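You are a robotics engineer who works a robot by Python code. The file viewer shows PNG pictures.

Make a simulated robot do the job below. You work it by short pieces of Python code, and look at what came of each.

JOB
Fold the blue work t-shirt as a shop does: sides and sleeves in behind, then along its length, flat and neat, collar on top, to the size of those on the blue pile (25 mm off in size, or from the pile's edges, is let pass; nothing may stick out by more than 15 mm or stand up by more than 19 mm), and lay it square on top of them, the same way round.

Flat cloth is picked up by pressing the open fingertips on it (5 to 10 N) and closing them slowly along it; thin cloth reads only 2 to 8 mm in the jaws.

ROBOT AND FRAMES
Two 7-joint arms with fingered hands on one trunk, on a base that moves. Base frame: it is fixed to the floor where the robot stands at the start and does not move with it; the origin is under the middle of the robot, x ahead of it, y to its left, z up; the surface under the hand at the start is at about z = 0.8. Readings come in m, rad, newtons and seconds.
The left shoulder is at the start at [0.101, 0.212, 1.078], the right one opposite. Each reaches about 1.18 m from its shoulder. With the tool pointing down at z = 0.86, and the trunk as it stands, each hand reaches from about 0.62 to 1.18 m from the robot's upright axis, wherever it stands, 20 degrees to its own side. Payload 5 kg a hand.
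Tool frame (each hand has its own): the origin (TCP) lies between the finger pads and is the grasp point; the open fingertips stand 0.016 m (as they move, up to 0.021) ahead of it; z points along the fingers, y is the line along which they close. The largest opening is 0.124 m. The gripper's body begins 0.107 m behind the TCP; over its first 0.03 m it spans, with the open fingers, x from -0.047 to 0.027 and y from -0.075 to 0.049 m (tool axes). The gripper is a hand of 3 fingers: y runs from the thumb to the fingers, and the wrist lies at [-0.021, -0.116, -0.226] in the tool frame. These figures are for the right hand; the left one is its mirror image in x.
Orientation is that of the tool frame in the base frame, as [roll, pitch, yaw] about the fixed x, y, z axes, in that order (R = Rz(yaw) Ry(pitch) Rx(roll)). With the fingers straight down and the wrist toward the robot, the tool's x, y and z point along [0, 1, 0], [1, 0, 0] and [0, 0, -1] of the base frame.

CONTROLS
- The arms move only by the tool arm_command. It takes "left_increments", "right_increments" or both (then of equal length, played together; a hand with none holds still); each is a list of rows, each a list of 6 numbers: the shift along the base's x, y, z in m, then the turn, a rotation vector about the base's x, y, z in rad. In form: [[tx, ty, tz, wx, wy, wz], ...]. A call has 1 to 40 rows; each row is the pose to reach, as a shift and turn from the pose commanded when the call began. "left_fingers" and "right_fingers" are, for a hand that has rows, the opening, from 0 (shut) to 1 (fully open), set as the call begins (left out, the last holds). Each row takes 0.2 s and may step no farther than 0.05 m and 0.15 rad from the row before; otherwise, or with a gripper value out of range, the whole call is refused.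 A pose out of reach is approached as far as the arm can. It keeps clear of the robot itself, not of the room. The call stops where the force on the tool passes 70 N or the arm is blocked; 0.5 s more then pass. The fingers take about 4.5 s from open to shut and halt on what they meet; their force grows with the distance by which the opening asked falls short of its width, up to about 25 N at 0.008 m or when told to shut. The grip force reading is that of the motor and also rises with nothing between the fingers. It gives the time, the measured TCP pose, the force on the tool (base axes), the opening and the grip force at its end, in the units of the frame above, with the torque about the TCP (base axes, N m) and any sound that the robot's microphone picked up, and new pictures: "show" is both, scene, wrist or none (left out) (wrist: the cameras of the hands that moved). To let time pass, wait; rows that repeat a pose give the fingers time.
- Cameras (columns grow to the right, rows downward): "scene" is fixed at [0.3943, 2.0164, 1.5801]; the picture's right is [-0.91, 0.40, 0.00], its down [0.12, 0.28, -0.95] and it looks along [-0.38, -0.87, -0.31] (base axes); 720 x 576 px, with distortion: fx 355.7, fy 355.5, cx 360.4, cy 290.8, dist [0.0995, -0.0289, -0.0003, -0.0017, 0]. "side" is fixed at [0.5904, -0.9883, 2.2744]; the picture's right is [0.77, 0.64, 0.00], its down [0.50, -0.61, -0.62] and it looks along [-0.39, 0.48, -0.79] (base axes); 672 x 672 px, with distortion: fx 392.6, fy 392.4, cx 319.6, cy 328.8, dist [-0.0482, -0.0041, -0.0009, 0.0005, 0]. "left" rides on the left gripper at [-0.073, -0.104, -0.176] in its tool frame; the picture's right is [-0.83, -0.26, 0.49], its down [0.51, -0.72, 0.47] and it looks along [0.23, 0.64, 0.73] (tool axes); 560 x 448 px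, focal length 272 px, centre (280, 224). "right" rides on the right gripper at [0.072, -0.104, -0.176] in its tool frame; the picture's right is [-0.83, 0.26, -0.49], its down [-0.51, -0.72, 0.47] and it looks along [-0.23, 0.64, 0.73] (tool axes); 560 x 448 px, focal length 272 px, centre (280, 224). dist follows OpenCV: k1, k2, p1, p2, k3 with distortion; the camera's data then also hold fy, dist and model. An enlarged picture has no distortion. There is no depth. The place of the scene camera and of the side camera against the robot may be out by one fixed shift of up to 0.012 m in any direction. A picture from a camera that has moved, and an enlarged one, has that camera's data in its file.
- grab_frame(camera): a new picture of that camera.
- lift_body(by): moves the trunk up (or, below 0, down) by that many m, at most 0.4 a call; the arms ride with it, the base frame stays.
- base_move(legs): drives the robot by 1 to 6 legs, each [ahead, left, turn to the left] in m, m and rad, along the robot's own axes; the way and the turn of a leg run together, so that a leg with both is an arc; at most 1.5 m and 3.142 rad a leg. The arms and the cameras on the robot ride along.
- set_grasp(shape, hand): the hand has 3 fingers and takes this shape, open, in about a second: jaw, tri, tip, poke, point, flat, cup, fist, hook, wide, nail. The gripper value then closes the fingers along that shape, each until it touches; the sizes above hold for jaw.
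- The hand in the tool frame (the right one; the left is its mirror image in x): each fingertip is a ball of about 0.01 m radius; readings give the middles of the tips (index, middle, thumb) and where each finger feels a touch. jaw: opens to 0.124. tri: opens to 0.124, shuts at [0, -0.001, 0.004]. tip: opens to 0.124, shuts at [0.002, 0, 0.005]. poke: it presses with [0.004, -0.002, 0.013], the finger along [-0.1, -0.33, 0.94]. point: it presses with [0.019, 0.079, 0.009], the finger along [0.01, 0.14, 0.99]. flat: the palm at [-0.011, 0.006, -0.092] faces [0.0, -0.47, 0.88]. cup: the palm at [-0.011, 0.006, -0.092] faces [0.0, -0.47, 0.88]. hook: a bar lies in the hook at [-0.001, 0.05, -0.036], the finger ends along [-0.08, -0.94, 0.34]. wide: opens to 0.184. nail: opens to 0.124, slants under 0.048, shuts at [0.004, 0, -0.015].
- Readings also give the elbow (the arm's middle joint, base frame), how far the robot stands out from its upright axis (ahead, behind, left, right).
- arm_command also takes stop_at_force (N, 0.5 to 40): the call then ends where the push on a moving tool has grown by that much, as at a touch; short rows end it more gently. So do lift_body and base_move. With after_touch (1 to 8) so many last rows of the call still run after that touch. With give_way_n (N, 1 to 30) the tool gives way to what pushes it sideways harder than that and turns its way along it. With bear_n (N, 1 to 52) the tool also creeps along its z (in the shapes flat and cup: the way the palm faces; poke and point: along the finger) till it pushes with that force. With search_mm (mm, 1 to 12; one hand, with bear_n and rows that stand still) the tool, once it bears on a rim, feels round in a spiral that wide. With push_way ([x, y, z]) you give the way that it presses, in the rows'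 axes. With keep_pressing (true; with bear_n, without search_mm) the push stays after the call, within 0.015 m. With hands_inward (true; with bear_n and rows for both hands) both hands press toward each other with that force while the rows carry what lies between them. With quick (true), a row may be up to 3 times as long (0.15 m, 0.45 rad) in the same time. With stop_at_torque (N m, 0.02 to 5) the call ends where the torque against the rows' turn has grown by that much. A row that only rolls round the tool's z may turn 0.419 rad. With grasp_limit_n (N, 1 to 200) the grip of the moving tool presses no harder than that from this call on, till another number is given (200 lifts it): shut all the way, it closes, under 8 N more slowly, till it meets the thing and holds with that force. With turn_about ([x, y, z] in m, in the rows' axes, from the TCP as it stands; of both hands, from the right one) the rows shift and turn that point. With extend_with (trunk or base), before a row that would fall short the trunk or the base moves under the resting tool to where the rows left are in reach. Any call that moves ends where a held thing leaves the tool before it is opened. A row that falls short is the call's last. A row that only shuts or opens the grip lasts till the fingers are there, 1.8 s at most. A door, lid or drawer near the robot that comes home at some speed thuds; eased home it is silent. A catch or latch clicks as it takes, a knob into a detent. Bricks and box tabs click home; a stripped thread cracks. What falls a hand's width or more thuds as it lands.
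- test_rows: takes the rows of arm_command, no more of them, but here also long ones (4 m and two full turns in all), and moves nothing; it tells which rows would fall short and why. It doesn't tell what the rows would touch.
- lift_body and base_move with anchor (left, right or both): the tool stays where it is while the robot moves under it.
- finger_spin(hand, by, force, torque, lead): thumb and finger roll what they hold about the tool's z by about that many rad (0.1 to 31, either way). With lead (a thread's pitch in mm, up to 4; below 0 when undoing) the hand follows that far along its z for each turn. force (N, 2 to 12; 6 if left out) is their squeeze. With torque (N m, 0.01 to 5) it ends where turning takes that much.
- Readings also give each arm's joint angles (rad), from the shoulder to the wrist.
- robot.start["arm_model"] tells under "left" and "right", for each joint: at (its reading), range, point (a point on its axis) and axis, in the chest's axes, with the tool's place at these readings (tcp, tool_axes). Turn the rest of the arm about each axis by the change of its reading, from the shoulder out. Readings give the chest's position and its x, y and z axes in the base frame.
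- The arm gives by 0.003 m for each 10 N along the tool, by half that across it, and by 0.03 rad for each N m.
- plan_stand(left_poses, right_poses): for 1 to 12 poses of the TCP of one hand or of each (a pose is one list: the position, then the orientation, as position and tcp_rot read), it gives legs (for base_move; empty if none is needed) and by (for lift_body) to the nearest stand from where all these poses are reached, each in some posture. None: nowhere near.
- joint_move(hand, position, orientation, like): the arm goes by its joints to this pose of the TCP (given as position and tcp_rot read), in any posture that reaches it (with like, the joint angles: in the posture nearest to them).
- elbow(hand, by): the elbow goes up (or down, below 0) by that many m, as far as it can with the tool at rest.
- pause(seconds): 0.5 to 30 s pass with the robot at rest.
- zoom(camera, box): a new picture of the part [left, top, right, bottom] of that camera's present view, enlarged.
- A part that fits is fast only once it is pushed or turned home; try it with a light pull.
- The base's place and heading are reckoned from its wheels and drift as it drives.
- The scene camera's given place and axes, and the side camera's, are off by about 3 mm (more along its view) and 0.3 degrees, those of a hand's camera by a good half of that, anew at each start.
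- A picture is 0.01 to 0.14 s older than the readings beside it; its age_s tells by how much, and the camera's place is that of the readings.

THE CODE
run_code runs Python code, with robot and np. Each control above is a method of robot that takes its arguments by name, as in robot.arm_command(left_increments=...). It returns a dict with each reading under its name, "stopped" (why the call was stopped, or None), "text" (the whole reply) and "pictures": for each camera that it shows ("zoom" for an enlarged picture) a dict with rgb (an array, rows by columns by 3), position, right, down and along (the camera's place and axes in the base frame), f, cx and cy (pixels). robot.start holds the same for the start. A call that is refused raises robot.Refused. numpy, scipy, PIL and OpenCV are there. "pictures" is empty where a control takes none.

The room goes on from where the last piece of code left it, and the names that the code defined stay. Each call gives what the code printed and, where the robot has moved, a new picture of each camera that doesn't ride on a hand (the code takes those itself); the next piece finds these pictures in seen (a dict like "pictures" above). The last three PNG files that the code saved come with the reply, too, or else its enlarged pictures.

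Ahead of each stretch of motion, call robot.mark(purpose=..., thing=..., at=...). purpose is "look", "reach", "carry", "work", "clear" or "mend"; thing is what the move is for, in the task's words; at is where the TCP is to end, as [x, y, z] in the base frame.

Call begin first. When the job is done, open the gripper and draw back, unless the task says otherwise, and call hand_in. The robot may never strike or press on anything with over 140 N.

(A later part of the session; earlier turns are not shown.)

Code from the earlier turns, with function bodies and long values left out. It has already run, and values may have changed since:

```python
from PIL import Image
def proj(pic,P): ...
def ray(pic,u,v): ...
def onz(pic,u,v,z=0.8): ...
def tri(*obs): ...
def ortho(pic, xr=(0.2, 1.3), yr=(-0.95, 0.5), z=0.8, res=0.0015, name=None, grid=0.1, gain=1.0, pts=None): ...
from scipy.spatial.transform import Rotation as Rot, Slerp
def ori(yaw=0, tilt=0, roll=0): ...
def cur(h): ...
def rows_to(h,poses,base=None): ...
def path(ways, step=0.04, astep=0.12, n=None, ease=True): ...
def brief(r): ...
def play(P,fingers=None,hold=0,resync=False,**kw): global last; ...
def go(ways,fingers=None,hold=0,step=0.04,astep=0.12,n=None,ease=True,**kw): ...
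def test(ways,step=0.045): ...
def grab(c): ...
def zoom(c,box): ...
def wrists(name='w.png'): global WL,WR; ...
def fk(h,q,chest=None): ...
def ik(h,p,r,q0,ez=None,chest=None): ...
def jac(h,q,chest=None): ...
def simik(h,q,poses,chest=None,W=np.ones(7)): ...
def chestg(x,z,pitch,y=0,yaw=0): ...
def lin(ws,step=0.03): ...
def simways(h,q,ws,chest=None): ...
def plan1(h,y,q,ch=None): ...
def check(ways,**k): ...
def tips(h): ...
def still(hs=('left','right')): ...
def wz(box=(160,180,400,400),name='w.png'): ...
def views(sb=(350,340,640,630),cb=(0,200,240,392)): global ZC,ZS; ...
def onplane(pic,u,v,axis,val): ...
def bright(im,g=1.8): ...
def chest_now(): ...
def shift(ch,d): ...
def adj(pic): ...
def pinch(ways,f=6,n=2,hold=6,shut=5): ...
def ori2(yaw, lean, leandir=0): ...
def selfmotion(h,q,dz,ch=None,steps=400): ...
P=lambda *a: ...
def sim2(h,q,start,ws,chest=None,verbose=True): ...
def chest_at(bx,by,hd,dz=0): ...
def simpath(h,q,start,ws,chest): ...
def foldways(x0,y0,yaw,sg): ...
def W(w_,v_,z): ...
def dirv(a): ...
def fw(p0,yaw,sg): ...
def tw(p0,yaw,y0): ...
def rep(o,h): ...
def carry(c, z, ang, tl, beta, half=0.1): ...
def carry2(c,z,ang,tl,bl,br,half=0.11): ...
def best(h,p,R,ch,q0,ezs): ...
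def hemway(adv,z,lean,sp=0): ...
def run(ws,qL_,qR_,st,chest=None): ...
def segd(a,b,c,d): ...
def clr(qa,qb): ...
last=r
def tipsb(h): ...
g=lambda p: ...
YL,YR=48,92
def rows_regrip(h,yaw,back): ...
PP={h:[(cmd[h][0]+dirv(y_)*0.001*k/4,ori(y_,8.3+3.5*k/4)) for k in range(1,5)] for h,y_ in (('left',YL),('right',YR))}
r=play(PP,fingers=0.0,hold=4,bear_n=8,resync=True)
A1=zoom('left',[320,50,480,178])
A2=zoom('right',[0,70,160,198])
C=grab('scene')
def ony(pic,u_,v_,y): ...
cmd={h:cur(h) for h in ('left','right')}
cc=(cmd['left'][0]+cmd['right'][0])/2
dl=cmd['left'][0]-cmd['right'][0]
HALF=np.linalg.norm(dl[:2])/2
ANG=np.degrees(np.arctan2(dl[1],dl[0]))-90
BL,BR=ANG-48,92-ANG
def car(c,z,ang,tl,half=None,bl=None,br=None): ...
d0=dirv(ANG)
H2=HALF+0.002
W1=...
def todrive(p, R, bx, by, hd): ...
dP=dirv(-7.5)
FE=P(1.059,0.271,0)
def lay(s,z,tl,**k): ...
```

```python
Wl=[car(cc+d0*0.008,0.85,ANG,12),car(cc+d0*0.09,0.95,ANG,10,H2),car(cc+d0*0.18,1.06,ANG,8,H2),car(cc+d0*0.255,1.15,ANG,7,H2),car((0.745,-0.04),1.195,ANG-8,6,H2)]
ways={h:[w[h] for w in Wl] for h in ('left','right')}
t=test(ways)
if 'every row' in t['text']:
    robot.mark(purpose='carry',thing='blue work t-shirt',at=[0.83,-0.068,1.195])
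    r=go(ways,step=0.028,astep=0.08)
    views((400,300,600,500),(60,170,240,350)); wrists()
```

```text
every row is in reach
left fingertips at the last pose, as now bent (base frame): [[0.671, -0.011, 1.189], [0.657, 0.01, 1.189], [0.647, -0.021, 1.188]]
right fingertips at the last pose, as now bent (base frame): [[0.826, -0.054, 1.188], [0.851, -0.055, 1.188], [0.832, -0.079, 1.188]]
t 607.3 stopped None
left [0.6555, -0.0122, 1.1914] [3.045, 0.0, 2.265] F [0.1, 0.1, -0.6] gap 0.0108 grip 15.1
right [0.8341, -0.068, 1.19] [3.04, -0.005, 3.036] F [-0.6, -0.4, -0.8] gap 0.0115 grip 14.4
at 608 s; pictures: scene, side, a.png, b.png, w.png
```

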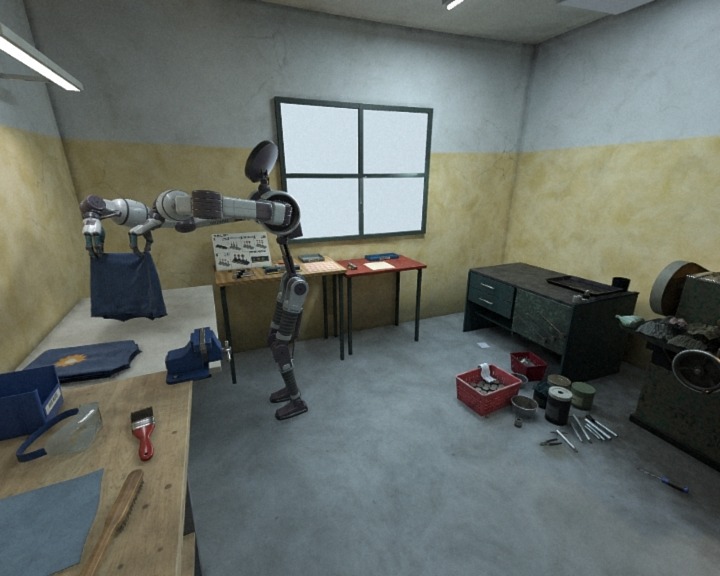

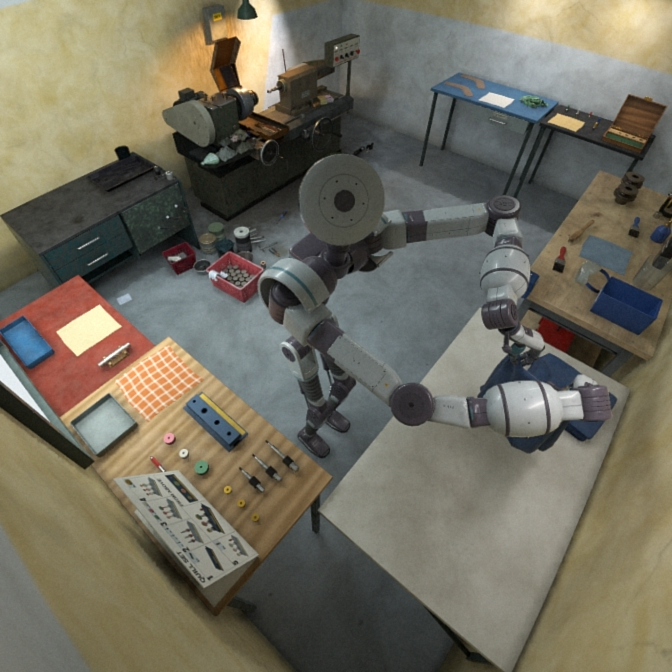

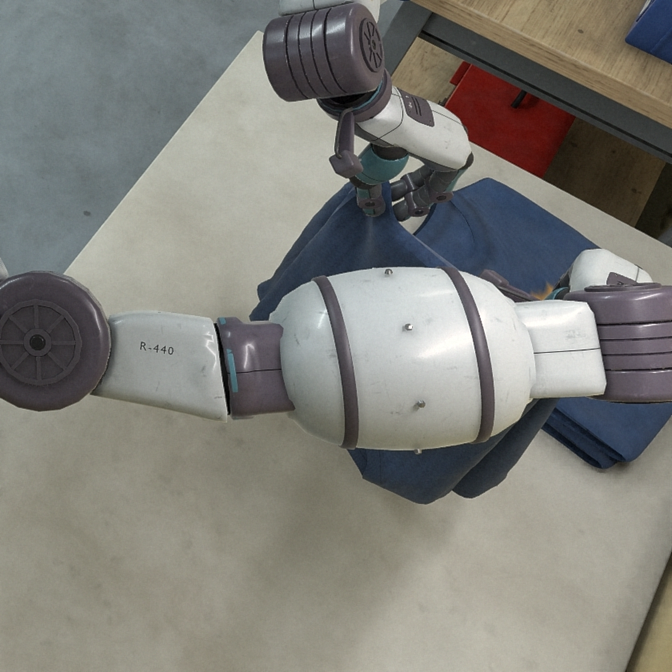

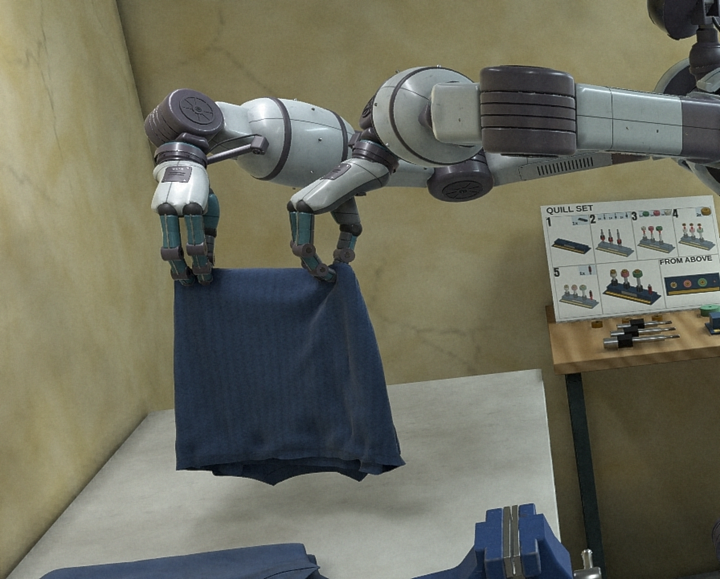

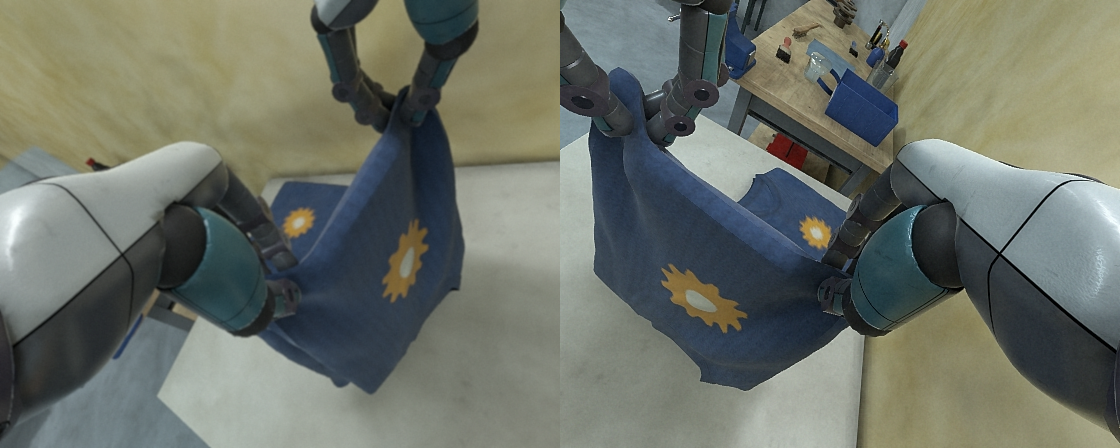

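```python
ZC=zoom('scene',[80,245,180,325]); Image.fromarray(np.clip(ZC['rgb']*1.8,0,255).astype(np.uint8)).save('b.png')
ZL=zoom('left',[230,130,500,410]); ZR=zoom('right',[10,130,300,410])
Image.fromarray(np.hstack([g(ZL),g(ZR)])).save('w.png')
ZS=zoom('side',[465,350,585,470]); Image.fromarray(g(ZS)).save('a.png')
```

```text
at 608 s; pictures: b.png, w.png, a.png
```

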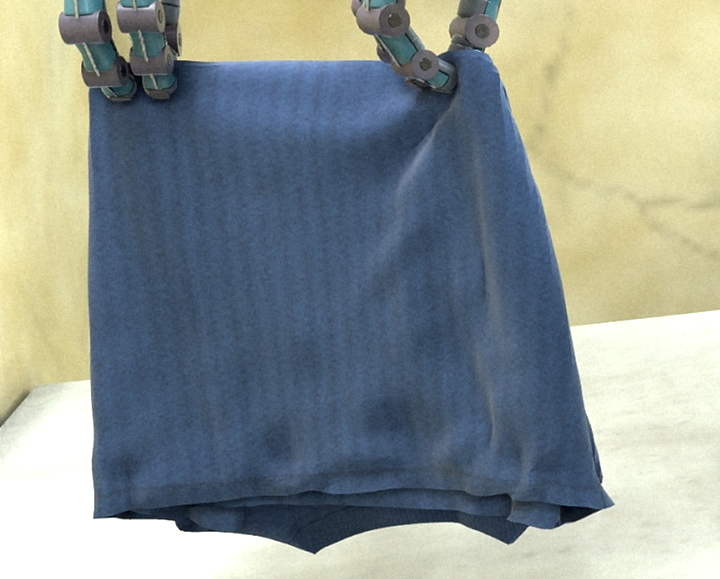

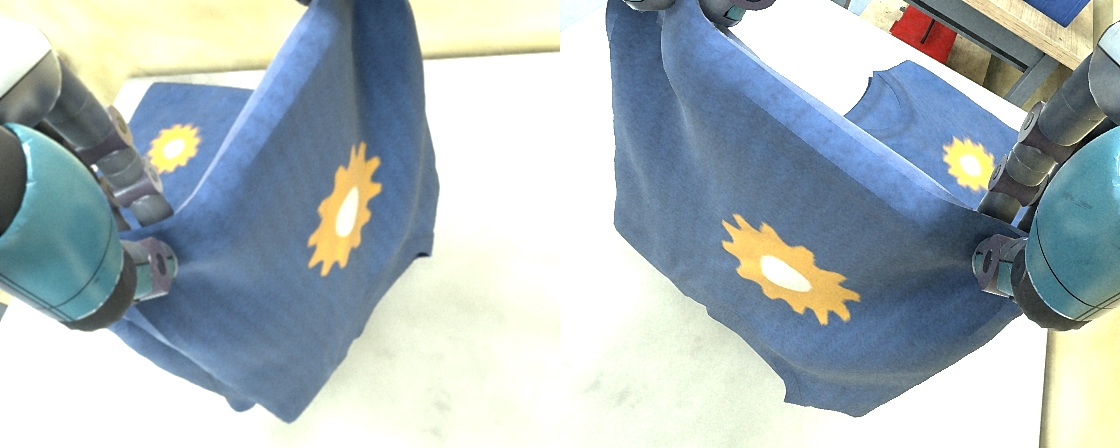

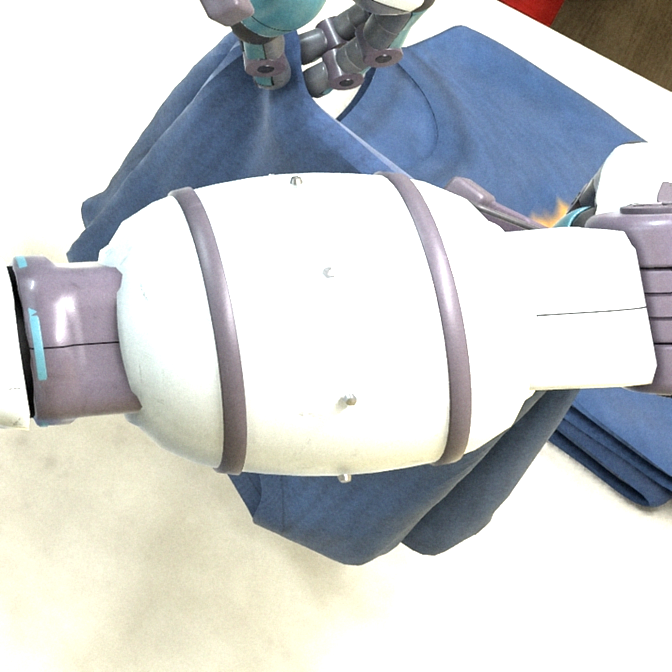

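```python
print('far tip',tri((adj(ZC),314,553),(adj(ZS),253,523)))
print('far hem',tri((adj(ZC),94,517),(adj(ZS),432,553)))
print('near hem',tri((adj(ZC),612,503),(adj(ZS),82,207)))
print('far shoulder',tri((ZL,432,256),(adj(ZS),352,565)))
print('near shoulder',tri((ZL,290,422),(ZR,54,222)))
print('far sh2',tri((ZR,298,415),(adj(ZS),352,565)))
print('far tip2',tri((ZR,225,402),(adj(ZS),253,523)))
print('logo',tri((ZL,347,218),(ZR,225,273)))
def onplane(pic,u_,v_,p0,n):
    o,d=ray(pic,u_,v_); return o+d*((p0-o)@n)/(d@n)
c1=(cur('left')[0]+cur('right')[0])/2; n1=dirv(72.5); l1=dirv(162.5)
for nm,uv,off in [('far hem',(94,517),0.02),('near hem',(612,503),0.02),('mid hem',(330,492),0.02),('far tip',(314,553),-0.02),('near tip',(510,543),-0.02),('top',(270,62),0),('near top',(490,55),0),('far top',(88,88),0)]:
    p_=onplane(adj(ZC),*uv,c1+n1*off,n1); print(nm,p_.round(3),'lat',round((p_-c1)@l1,3),'down',round(c1[2]-p_[2],3))
```

```text
far tip (array([ 0.8005, -0.0847,  0.835 ]), array([0.0009, 0.0009]))
far hem (array([ 0.9067, -0.0578,  0.8893]), array([0.0108, 0.0108]))
near hem (array([0.5942, 0.0399, 0.8859]), array([0.0008, 0.0008]))
far shoulder (array([ 0.8383, -0.0863,  0.8354]), array([0.0305, 0.0305]))
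near shoulder (array([ 0.6062, -0.016 ,  0.9133]), array([0.0003, 0.0003]))
far sh2 (array([ 0.8585, -0.1001,  0.8832]), array([0.0004, 0.0004]))
far tip2 (array([ 0.7967, -0.1005,  0.8607]), array([0.001, 0.001]))
logo (array([ 0.7464, -0.0624,  1.0446]), array([0.001, 0.001]))
far hem [ 0.922 -0.075  0.886] lat -0.179 down 0.304
near hem [0.594 0.028 0.882] lat 0.164 down 0.309
mid hem [ 0.772 -0.028  0.898] lat -0.022 down 0.292
far tip [ 0.798 -0.078  0.837] lat -0.062 down 0.353
near tip [ 0.67  -0.038  0.839] lat 0.072 down 0.352
top [ 0.758 -0.044  1.201] lat -0.014 down -0.01
near top [ 0.624 -0.002  1.202] lat 0.127 down -0.011
far top [ 0.87  -0.08   1.186] lat -0.131 down 0.005
at 608 s; pictures: none, as the robot has not moved
```

```python
Z1=zoom('scene',[85,295,130,331]); Z2=zoom('scene',[128,295,173,331])
Image.fromarray(np.clip(np.hstack([Z1['rgb'],Z2['rgb']])*2.3,0,255).astype(np.uint8)).save('b.png')
Z3=zoom('side',[510,415,570,460]); Z4=zoom('side',[470,350,525,405])
Image.fromarray(np.clip(np.hstack([Z3['rgb'],Z4['rgb']])*2.2,0,255).astype(np.uint8)).save('a.png')
Z5=zoom('left',[230,290,400,410]); Z6=zoom('left',[400,100,480,310])
Image.fromarray(np.clip(np.hstack([Z5['rgb'],Z6['rgb']])*2.2,0,255).astype(np.uint8)).save('w.png')
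```

```text
at 608 s; pictures: b.png, a.png, w.png
```

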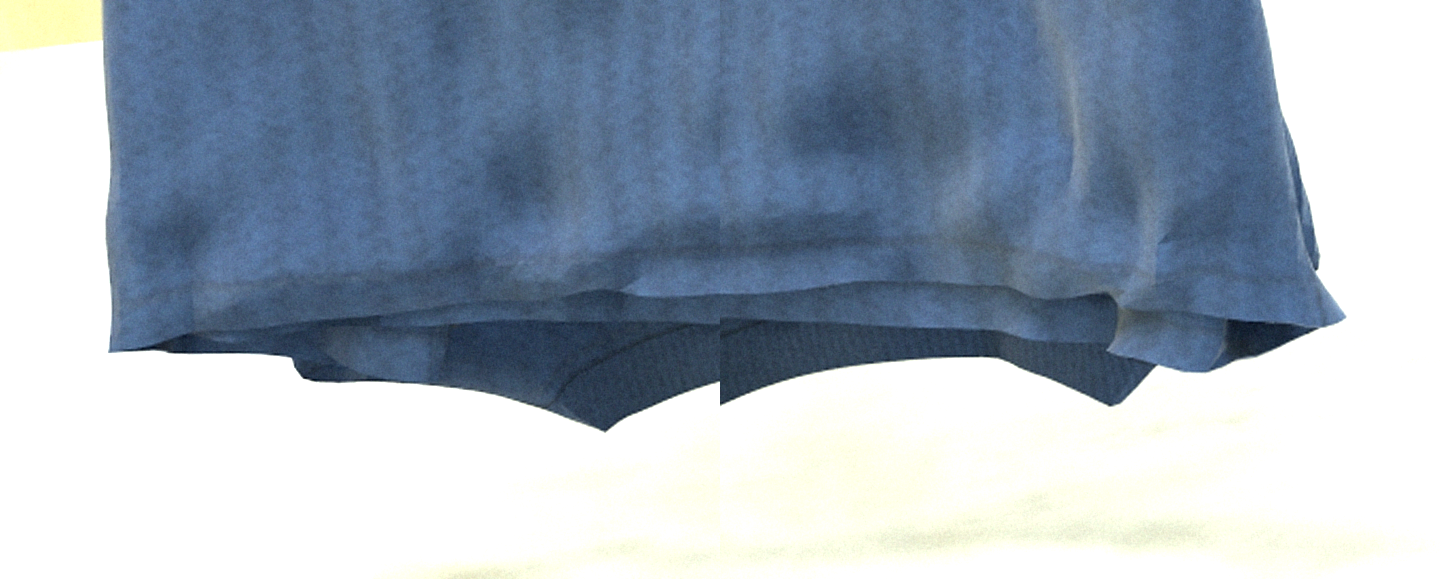

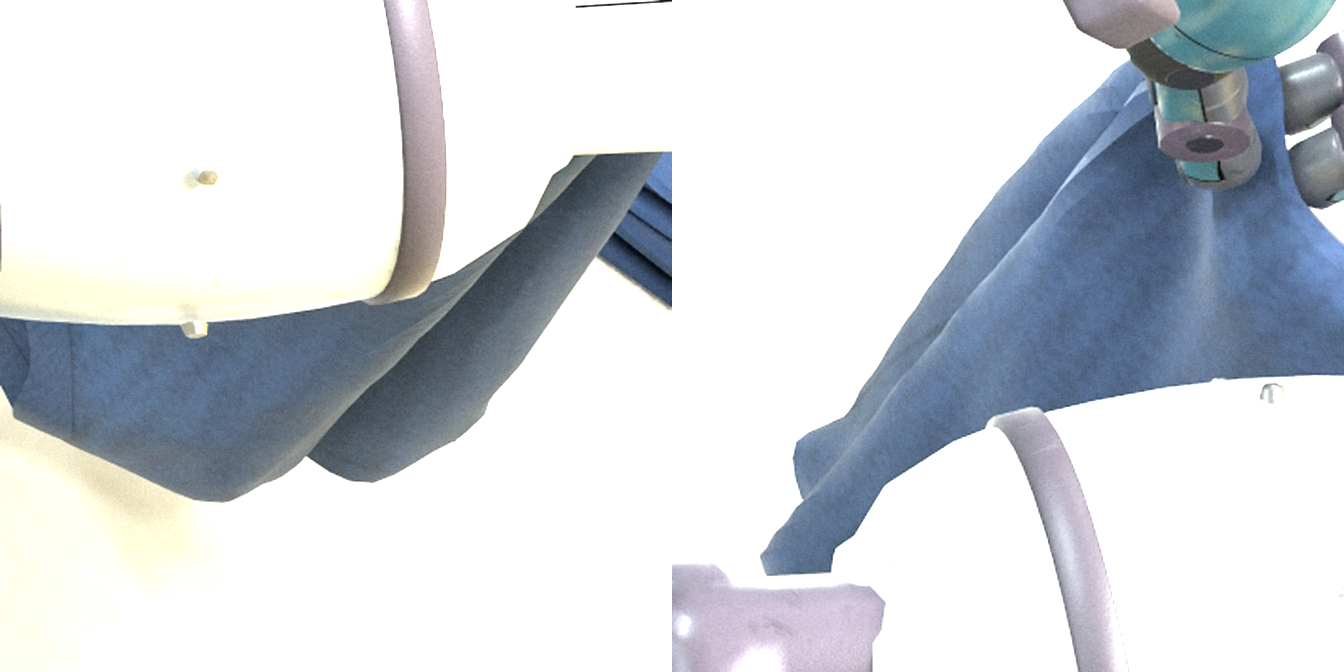

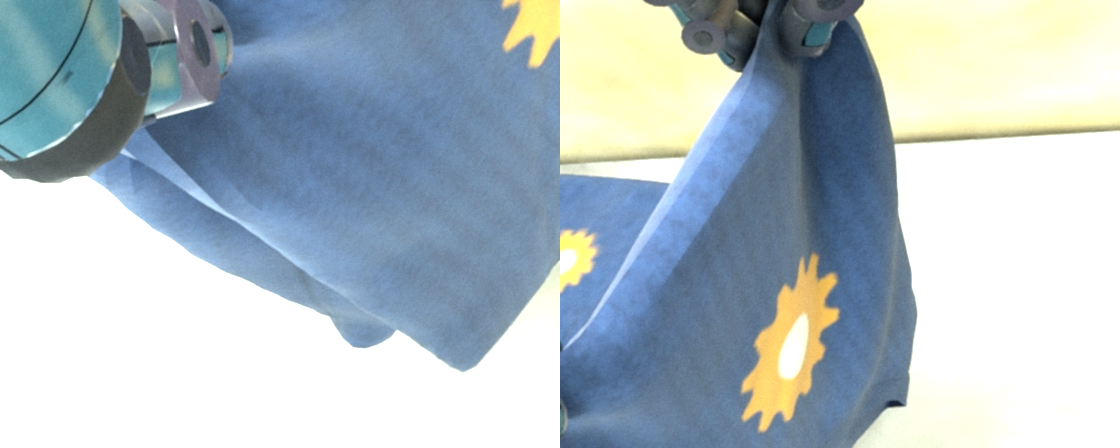

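```python
S=grab('side'); ZT=zoom('side',[430,290,540,400]); Image.fromarray(ZT['rgb']).save('a.png')
ortho(adj(S),(0.25,0.8),(0.0,0.7),z=0.8,res=0.001,name='o1.png',grid=0.05)
cmd={h:cmd[h] for h in cmd}
qL=np.array(last['left_joint angles']); qR=np.array(last['right_joint angles'])
for (bx,by,tl0) in [(-0.18,0.27,0),(-0.18,0.29,0)]:
    print('=====',bx,by)
    s0=car((0.325,0.315),1.19,0,tl0,H2); pre={h:todrive(*s0[h],bx,by,0) for h in s0}
    Wp=[car((0.70,-0.07),1.195,52,5,H2),car((0.60,-0.12),1.195,24,2,H2),pre]
    a,b,_=run(Wp,qL,qR,cmd)
    a,b,s1=run([car((0.325,0.315),1.05,0,0,H2),car((0.335,0.315),0.92,0,0,H2),car((0.40,0.315),0.89,0,0,H2)],a,b,s0,chest_at(bx,by,0))
    s1={h:(s1[h][0]+P(0.35,0,0),s1[h][1]) for h in s1}
    run([lay(-0.16,0.9,-3),lay(-0.028,0.85,-5)],a,b,s1,chest_at(bx+0.35,by,0))
```

```text
===== -0.18 0.27
   l [ 0.63 -0.01  1.2 ] q [ 1.99  0.9  -1.76  2.16  0.97 -1.52  1.63] el [0.31 0.37 1.44] minz 1.44 wr [ 0.49 -0.04  1.41] err 0.0
   l [ 0.56 -0.03  1.2 ] q [ 2.    1.04 -1.74  2.29  1.08 -1.23  1.2 ] el [0.26 0.41 1.43] minz 1.43 wr [0.44 0.   1.42] err 0.0
   l [ 0.49 -0.06  1.19] q [ 2.01  1.12 -1.73  2.39  1.25 -1.06  0.82] el [0.23 0.43 1.42] minz 1.42 wr [0.4  0.02 1.42] err 0.0
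   r [ 0.77 -0.13  1.2 ] q [ 1.46  0.38 -1.01  1.4   1.37 -1.23 -0.22] el [ 0.44 -0.56  1.26] minz 1.26 wr [ 0.73 -0.26  1.41] err 0.0
   r [ 0.64 -0.21  1.2 ] q [ 1.41  0.64 -1.04  1.98  1.05 -1.4   0.59] el [ 0.39 -0.67  1.25] minz 1.25 wr [ 0.55 -0.29  1.42] err 0.0
   r [ 0.49 -0.25  1.19] q [ 1.39  0.72 -1.05  2.4   0.94 -1.78  1.21] el [ 0.36 -0.7   1.25] minz 1.25 wr [ 0.38 -0.29  1.42] err 0.0
   l [0.32 0.41 1.05] q [ 1.78  1.1  -1.86  2.37  0.87 -0.93  0.94] el [0.09 0.89 1.37] minz 1.37 wr [0.24 0.49 1.28] err 0.0
   l [0.34 0.41 0.92] q [ 1.56  1.03 -1.93  2.24  0.58 -0.81  1.04] el [0.11 0.88 1.3 ] minz 1.3 wr [0.25 0.49 1.15] err 0.0
   l [0.4  0.41 0.89] q [ 1.56  0.95 -1.93  2.05  0.64 -0.71  0.99] el [0.14 0.85 1.3 ] minz 1.3 wr [0.31 0.49 1.12] err 0.0
   r [0.32 0.22 1.05] q [ 1.18  0.77 -1.22  2.38  0.63 -1.6   1.21] el [ 0.15 -0.25  1.18] minz 1.18 wr [0.22 0.18 1.28] err 0.0
   r [0.34 0.22 0.92] q [ 1.02  0.78 -1.34  2.25  0.39 -1.4   1.21] el [ 0.11 -0.25  1.13] minz 1.13 wr [0.23 0.18 1.15] err 0.0
   r [0.4  0.22 0.89] q [ 1.04  0.73 -1.33  2.07  0.42 -1.29  1.14] el [ 0.13 -0.23  1.13] minz 1.13 wr [0.29 0.18 1.12] err 0.0
   l [0.91 0.38 0.9 ] q [ 1.73  0.67 -2.06  1.57  1.3  -0.5   0.41] el [0.58 0.75 1.34] minz 1.3 wr [0.85 0.47 1.13] err 0.0
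   l [1.04 0.37 0.85] q [ 1.56  0.4  -1.91  0.97  1.77 -0.58 -0.18] el [0.63 0.64 1.27] minz 1.27 wr [0.98 0.45 1.08] err 0.0
   r [0.89 0.2  0.9 ] q [ 1.15  0.62 -1.27  1.72  0.59 -1.24  1.04] el [ 0.53 -0.19  1.15] minz 1.13 wr [0.79 0.17 1.13] err 0.0
   r [1.02 0.18 0.85] q [ 1.22  0.44 -1.27  1.21  0.72 -1.03  0.78] el [ 0.58 -0.11  1.15] minz 1.15 wr [0.93 0.15 1.08] err 0.0
===== -0.18 0.29
   l [ 0.63 -0.01  1.2 ] q [ 1.99  0.9  -1.76  2.16  0.97 -1.52  1.63] el [0.31 0.37 1.44] minz 1.44 wr [ 0.49 -0.04  1.41] err 0.0
   l [ 0.56 -0.03  1.2 ] q [ 2.    1.04 -1.74  2.29  1.08 -1.23  1.2 ] el [0.26 0.41 1.43] minz 1.43 wr [0.44 0.   1.42] err 0.0
   l [ 0.49 -0.08  1.19] q [ 2.01  1.07 -1.73  2.39  1.23 -1.07  0.88] el [0.25 0.41 1.43] minz 1.43 wr [ 0.4  -0.    1.42] err 0.0
   r [ 0.77 -0.13  1.2 ] q [ 1.46  0.38 -1.01  1.4   1.37 -1.23 -0.22] el [ 0.44 -0.56  1.26] minz 1.26 wr [ 0.73 -0.26  1.41] err 0.0
   r [ 0.64 -0.21  1.2 ] q [ 1.41  0.64 -1.04  1.98  1.05 -1.4   0.59] el [ 0.39 -0.67  1.25] minz 1.25 wr [ 0.55 -0.29  1.42] err 0.0
   r [ 0.49 -0.27  1.19] q [ 1.38  0.78 -1.03  2.41  0.95 -1.75  1.18] el [ 0.35 -0.72  1.25] minz 1.25 wr [ 0.38 -0.31  1.42] err 0.0
   l [0.32 0.41 1.05] q [ 1.78  1.05 -1.86  2.37  0.85 -0.96  0.99] el [0.11 0.9  1.37] minz 1.37 wr [0.24 0.49 1.28] err 0.0
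   l [0.34 0.41 0.92] q [ 1.56  0.99 -1.92  2.24  0.56 -0.85  1.08] el [0.12 0.88 1.3 ] minz 1.3 wr [0.25 0.49 1.15] err 0.0
   l [0.4  0.41 0.89] q [ 1.56  0.91 -1.93  2.05  0.62 -0.74  1.02] el [0.15 0.86 1.29] minz 1.29 wr [0.31 0.49 1.12] err 0.0
   r [0.32 0.22 1.05] q [ 1.16  0.82 -1.19  2.4   0.64 -1.57  1.18] el [ 0.13 -0.25  1.19] minz 1.19 wr [0.22 0.18 1.28] err 0.0
   r [0.34 0.22 0.92] q [ 1.    0.82 -1.31  2.26  0.4  -1.38  1.19] el [ 0.1  -0.25  1.14] minz 1.14 wr [0.23 0.18 1.15] err 0.0
   r [0.4  0.22 0.89] q [ 1.02  0.77 -1.31  2.08  0.43 -1.26  1.12] el [ 0.12 -0.23  1.13] minz 1.13 wr [0.29 0.18 1.12] err 0.0
   l [0.91 0.38 0.9 ] q [ 1.72  0.64 -2.05  1.57  1.27 -0.51  0.45] el [0.59 0.76 1.34] minz 1.3 wr [0.85 0.47 1.13] err 0.0
   l [1.04 0.37 0.85] q [ 1.56  0.37 -1.92  0.97  1.75 -0.58 -0.15] el [0.63 0.65 1.27] minz 1.27 wr [0.98 0.45 1.08] err 0.0
   r [0.89 0.2  0.9 ] q [ 1.14  0.65 -1.25  1.73  0.6  -1.23  1.02] el [ 0.52 -0.18  1.15] minz 1.13 wr [0.79 0.17 1.13] err 0.0
   r [1.02 0.18 0.85] q [ 1.21  0.46 -1.26  1.22  0.73 -1.02  0.76] el [ 0.57 -0.1   1.15] minz 1.15 wr [0.93 0.15 1.08] err 0.0
at 608 s; pictures: a.png, o1.png
```

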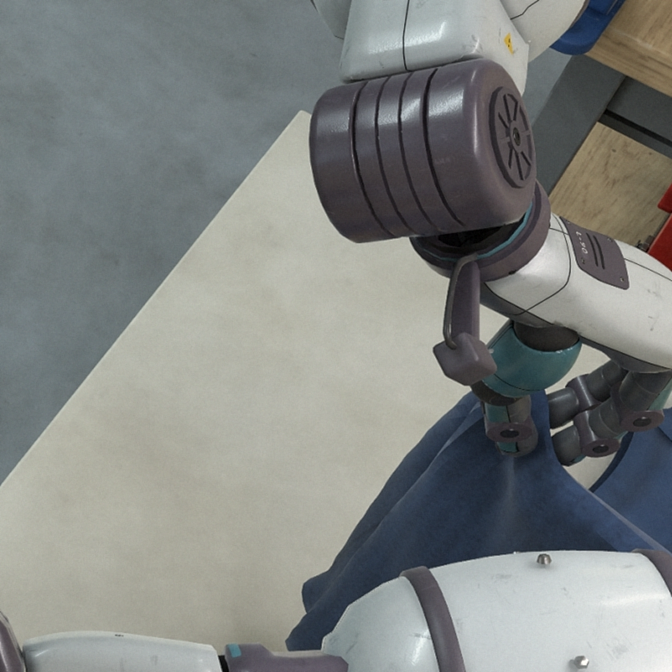

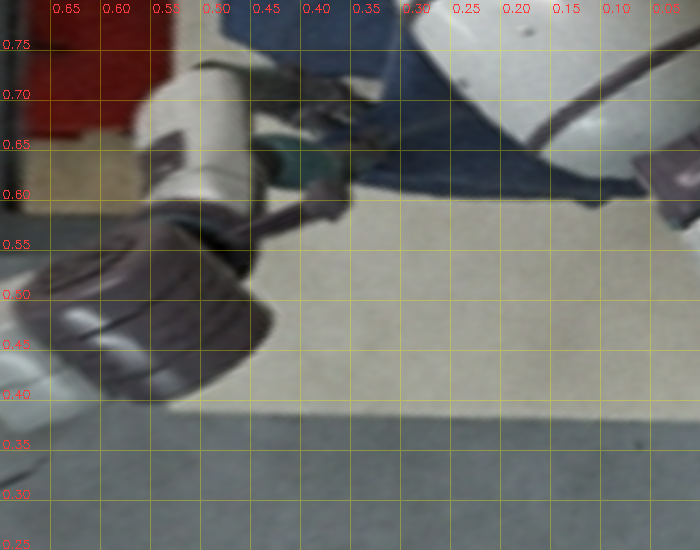

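```python
BX,BY=-0.18,0.28
s0=car((0.325,0.313),1.19,0,0,H2); pre={h:todrive(*s0[h],BX,BY,0) for h in s0}
Wp=[car((0.70,-0.07),1.195,52,5,H2),car((0.60,-0.12),1.195,24,2,H2),pre]
ways={h:[w[h] for w in Wp] for h in ('left','right')}
t=test(ways)
if 'every row' in t['text']:
    robot.mark(purpose='carry',thing='blue work t-shirt',at=list(pre['right'][0].round(3)))
    r=go(ways,step=0.028,astep=0.09)
    print(r['left_joint angles'],r['right_joint angles'],r['right_elbow'])
    views((360,330,520,490),(130,225,250,335)); wrists()
```

```text
every row is in reach
left fingertips at the last pose, as now bent (base frame): [[0.494, -0.088, 1.182], [0.508, -0.068, 1.183], [0.478, -0.069, 1.185]]
right fingertips at the last pose, as now bent (base frame): [[0.502, -0.25, 1.181], [0.506, -0.273, 1.181], [0.481, -0.262, 1.183]]
t 612.6 stopped None
left [0.4887, -0.074, 1.1865] [-3.136, -0.003, 1.005] F [-0.2, -0.1, -0.7] gap 0.0083 grip 15.0
right [0.4902, -0.2613, 1.1852] [-3.133, -0.007, 1.777] F [-0.2, -0.7, -0.7] gap 0.0112 grip 14.8
[1.99, 1.084, -1.726, 2.386, 1.229, -1.072, 0.85] [1.353, 0.754, -1.028, 2.403, 0.941, -1.761, 1.187] [0.3499, -0.7159, 1.2452]
at 615 s; pictures: scene, side, a.png, b.png, w.png
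```

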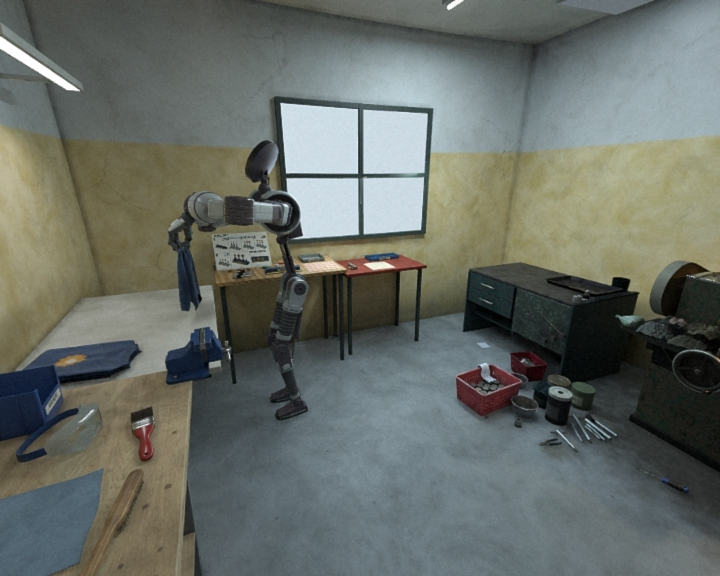

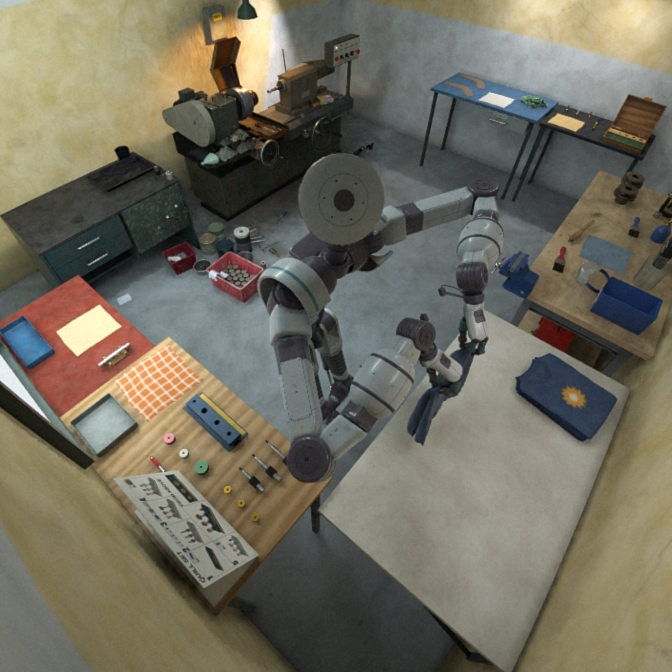

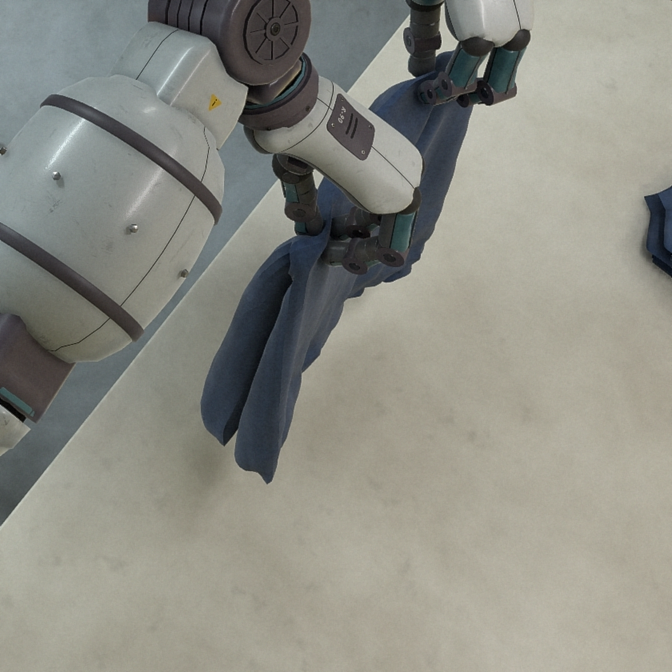

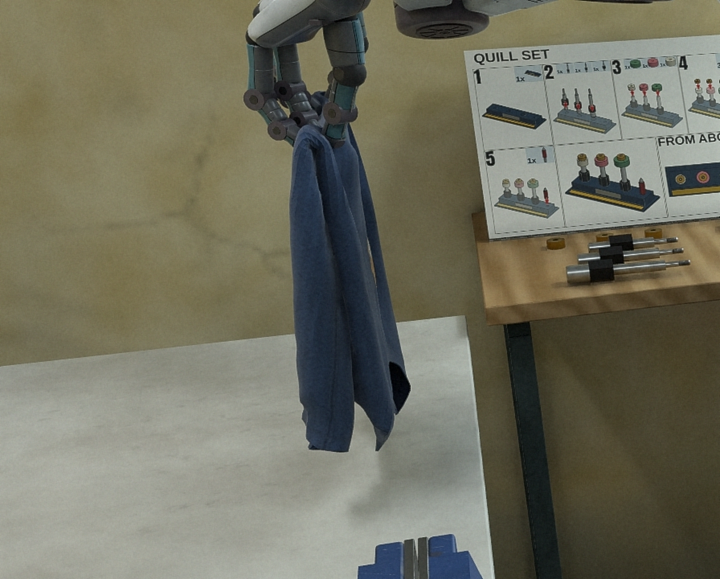

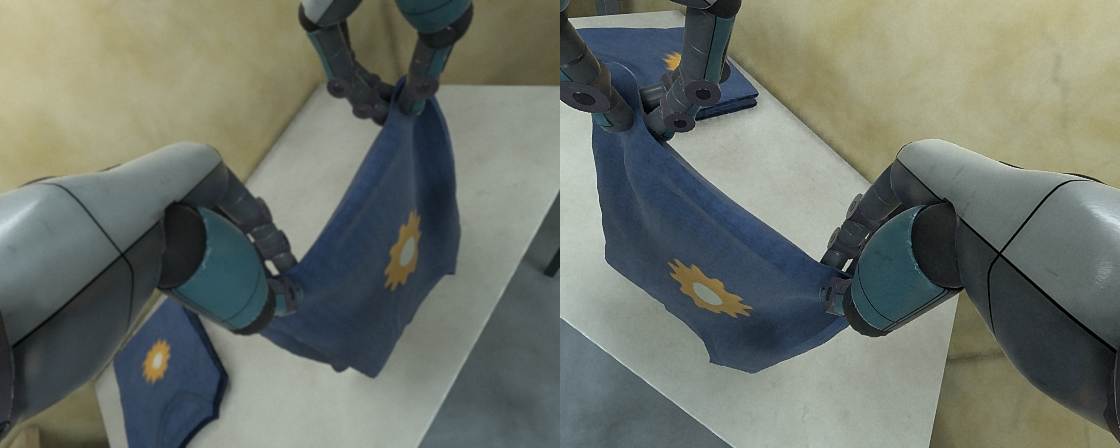

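```python
A1=zoom('left',[320,50,480,178]); A2=zoom('right',[0,50,160,178])
Image.fromarray(np.hstack([g(A1),g(A2)])).save('a.png')
print(last['left_fingertips'],last['right_fingertips'])
Z1=zoom('scene',[165,235,215,315]); Image.fromarray(g(Z1)).save('b.png')
print('far hem',tri((adj(ZS),268,483),(adj(ZC),385,402)))
for nm,uv in dict(tipfar=(150,362),shfar=(191,373),shnear=(46,262),logo=(147,293)).items(): pass
print('logo',tri((WL,402,252),(WR,147,293)),'near sh',tri((WL,374,377),(WR,46,262)),'far sh',tri((WL,455,274),(WR,191,373)),tri((adj(ZS),224,445),(WR,191,373)))
```

```text
[[-0.0088, 0.0126, 0.0048], [0.0149, 0.0117, 0.0041], [-0.0027, -0.0127, 0.0017]] [[0.0084, 0.0127, 0.0038], [-0.0151, 0.0141, 0.0037], [-0.0005, -0.0109, 0.0023]]
far hem (array([ 0.5073, -0.2931,  0.8288]), array([0.0378, 0.0378]))
logo (array([ 0.4638, -0.179 ,  1.0471]), array([0.0016, 0.0016])) near sh (array([ 0.4575, -0.0324,  0.8945]), array([0.0016, 0.0016])) far sh (array([ 0.5132, -0.368 ,  0.4478]), array([0.0136, 0.0136])) (array([ 0.4791, -0.2969,  0.8373]), array([0.0174, 0.0174]))
at 615 s; pictures: a.png, b.png
```

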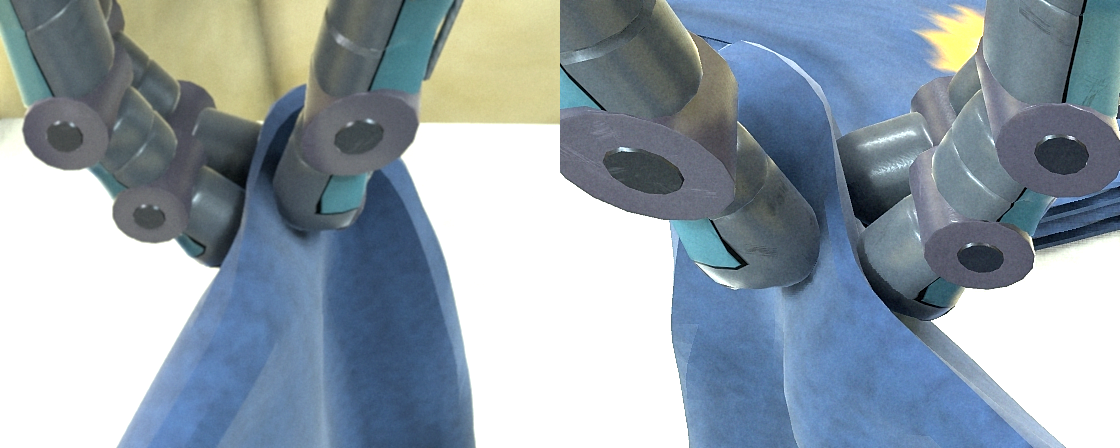

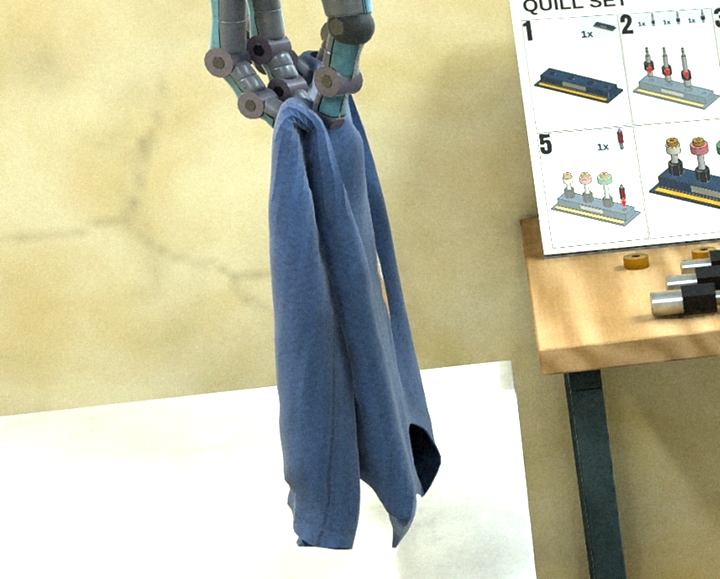

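```python
Z1=zoom('scene',[170,272,210,314]); Image.fromarray(np.clip(Z1['rgb']*2.6,0,255).astype(np.uint8)).save('b.png')
Z2=zoom('side',[398,385,460,450]); Image.fromarray(np.clip(Z2['rgb']*2.4,0,255).astype(np.uint8)).save('a.png')
Z3=zoom('left',[260,290,400,390]); Image.fromarray(np.clip(Z3['rgb']*2.4,0,255).astype(np.uint8)).save('w.png')
```

```text
at 615 s; pictures: b.png, a.png, w.png
```

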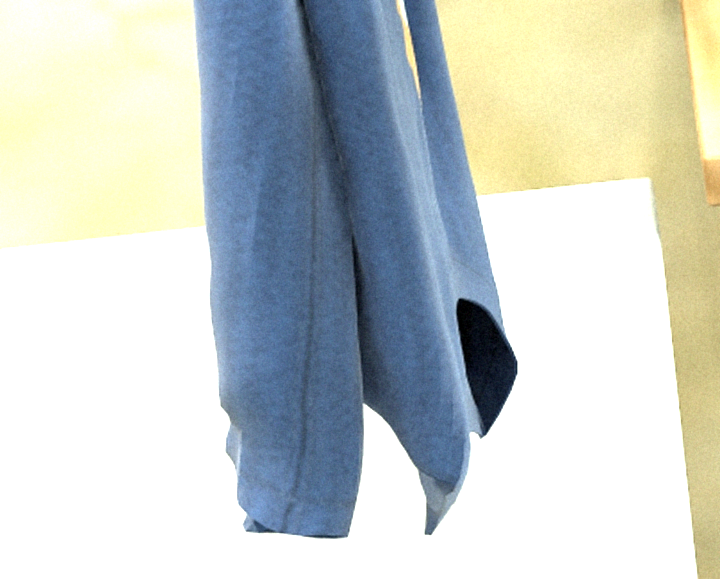

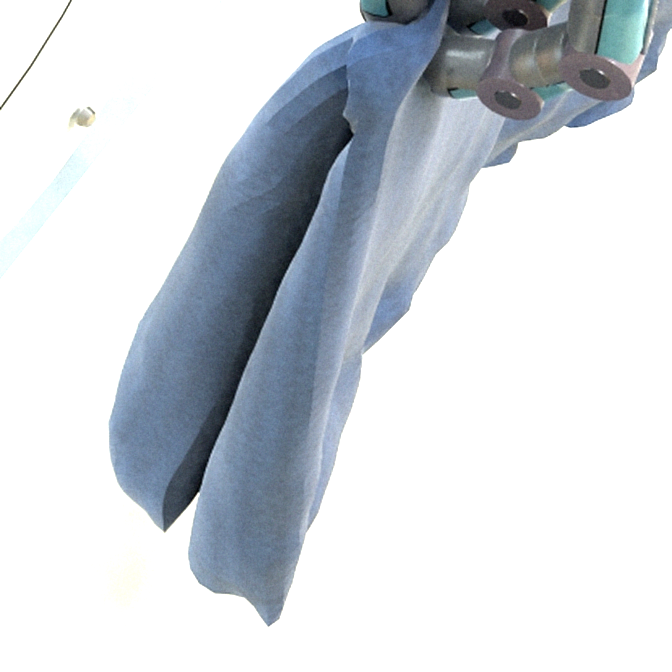

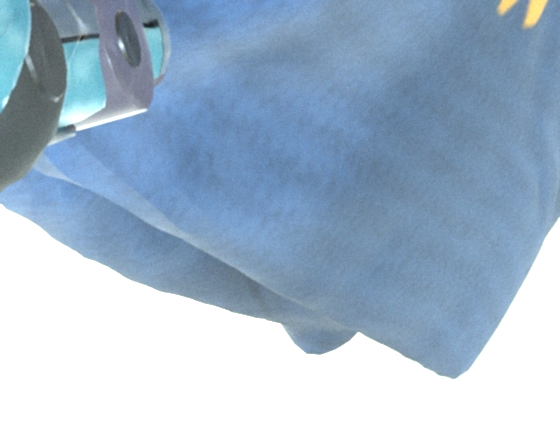

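```python
h1,w1=Z1s=None,None
b=np.array(last['robot x, y, heading'])
d=np.array([BX-b[0],BY-b[1]]); c_,s_=np.cos(b[2]),np.sin(b[2])
leg=[c_*d[0]+s_*d[1],-s_*d[0]+c_*d[1],-b[2]]; print(leg)
robot.mark(purpose='carry',thing='blue work t-shirt',at=[0.325,0.22,1.19])
r=robot.base_move(legs=[leg]); last=r; brief(r); print(r['robot x, y, heading'])
cmd={h:cur(h) for h in ('left','right')}
wrists(); views((400,250,540,390),(170,235,290,345))
o1=ortho(WL,(0.3,1.2),(0.0,0.6),z=0.8,res=0.0015,grid=0.05,gain=1.3)
o2=ortho(WR,(0.3,1.2),(0.0,0.6),z=0.8,res=0.0015,grid=0.05,gain=1.3)
o3=ortho(adj(grab('side')),(0.3,1.2),(0.0,0.6),z=0.8,res=0.0015,grid=0.05,gain=1.3)
Image.fromarray(np.hstack([o1,o2,o3])).save('o1.png')
```

```text
[np.float64(-0.1617114827065325), np.float64(0.4846438448601766), np.float64(-0.007)]
t 620.0 stopped None
left [0.3233, 0.4252, 1.1865] [-3.136, -0.004, 1.007] F [-0.2, -0.1, -0.5] gap 0.0083 grip 15.2
right [0.3255, 0.2386, 1.1852] [-3.131, -0.003, 1.778] F [-0.4, -0.2, -0.3] gap 0.0112 grip 15.4
[-0.1814, 0.293, 0.006]
at 621 s; pictures: scene, side, a.png, b.png, o1.png
```

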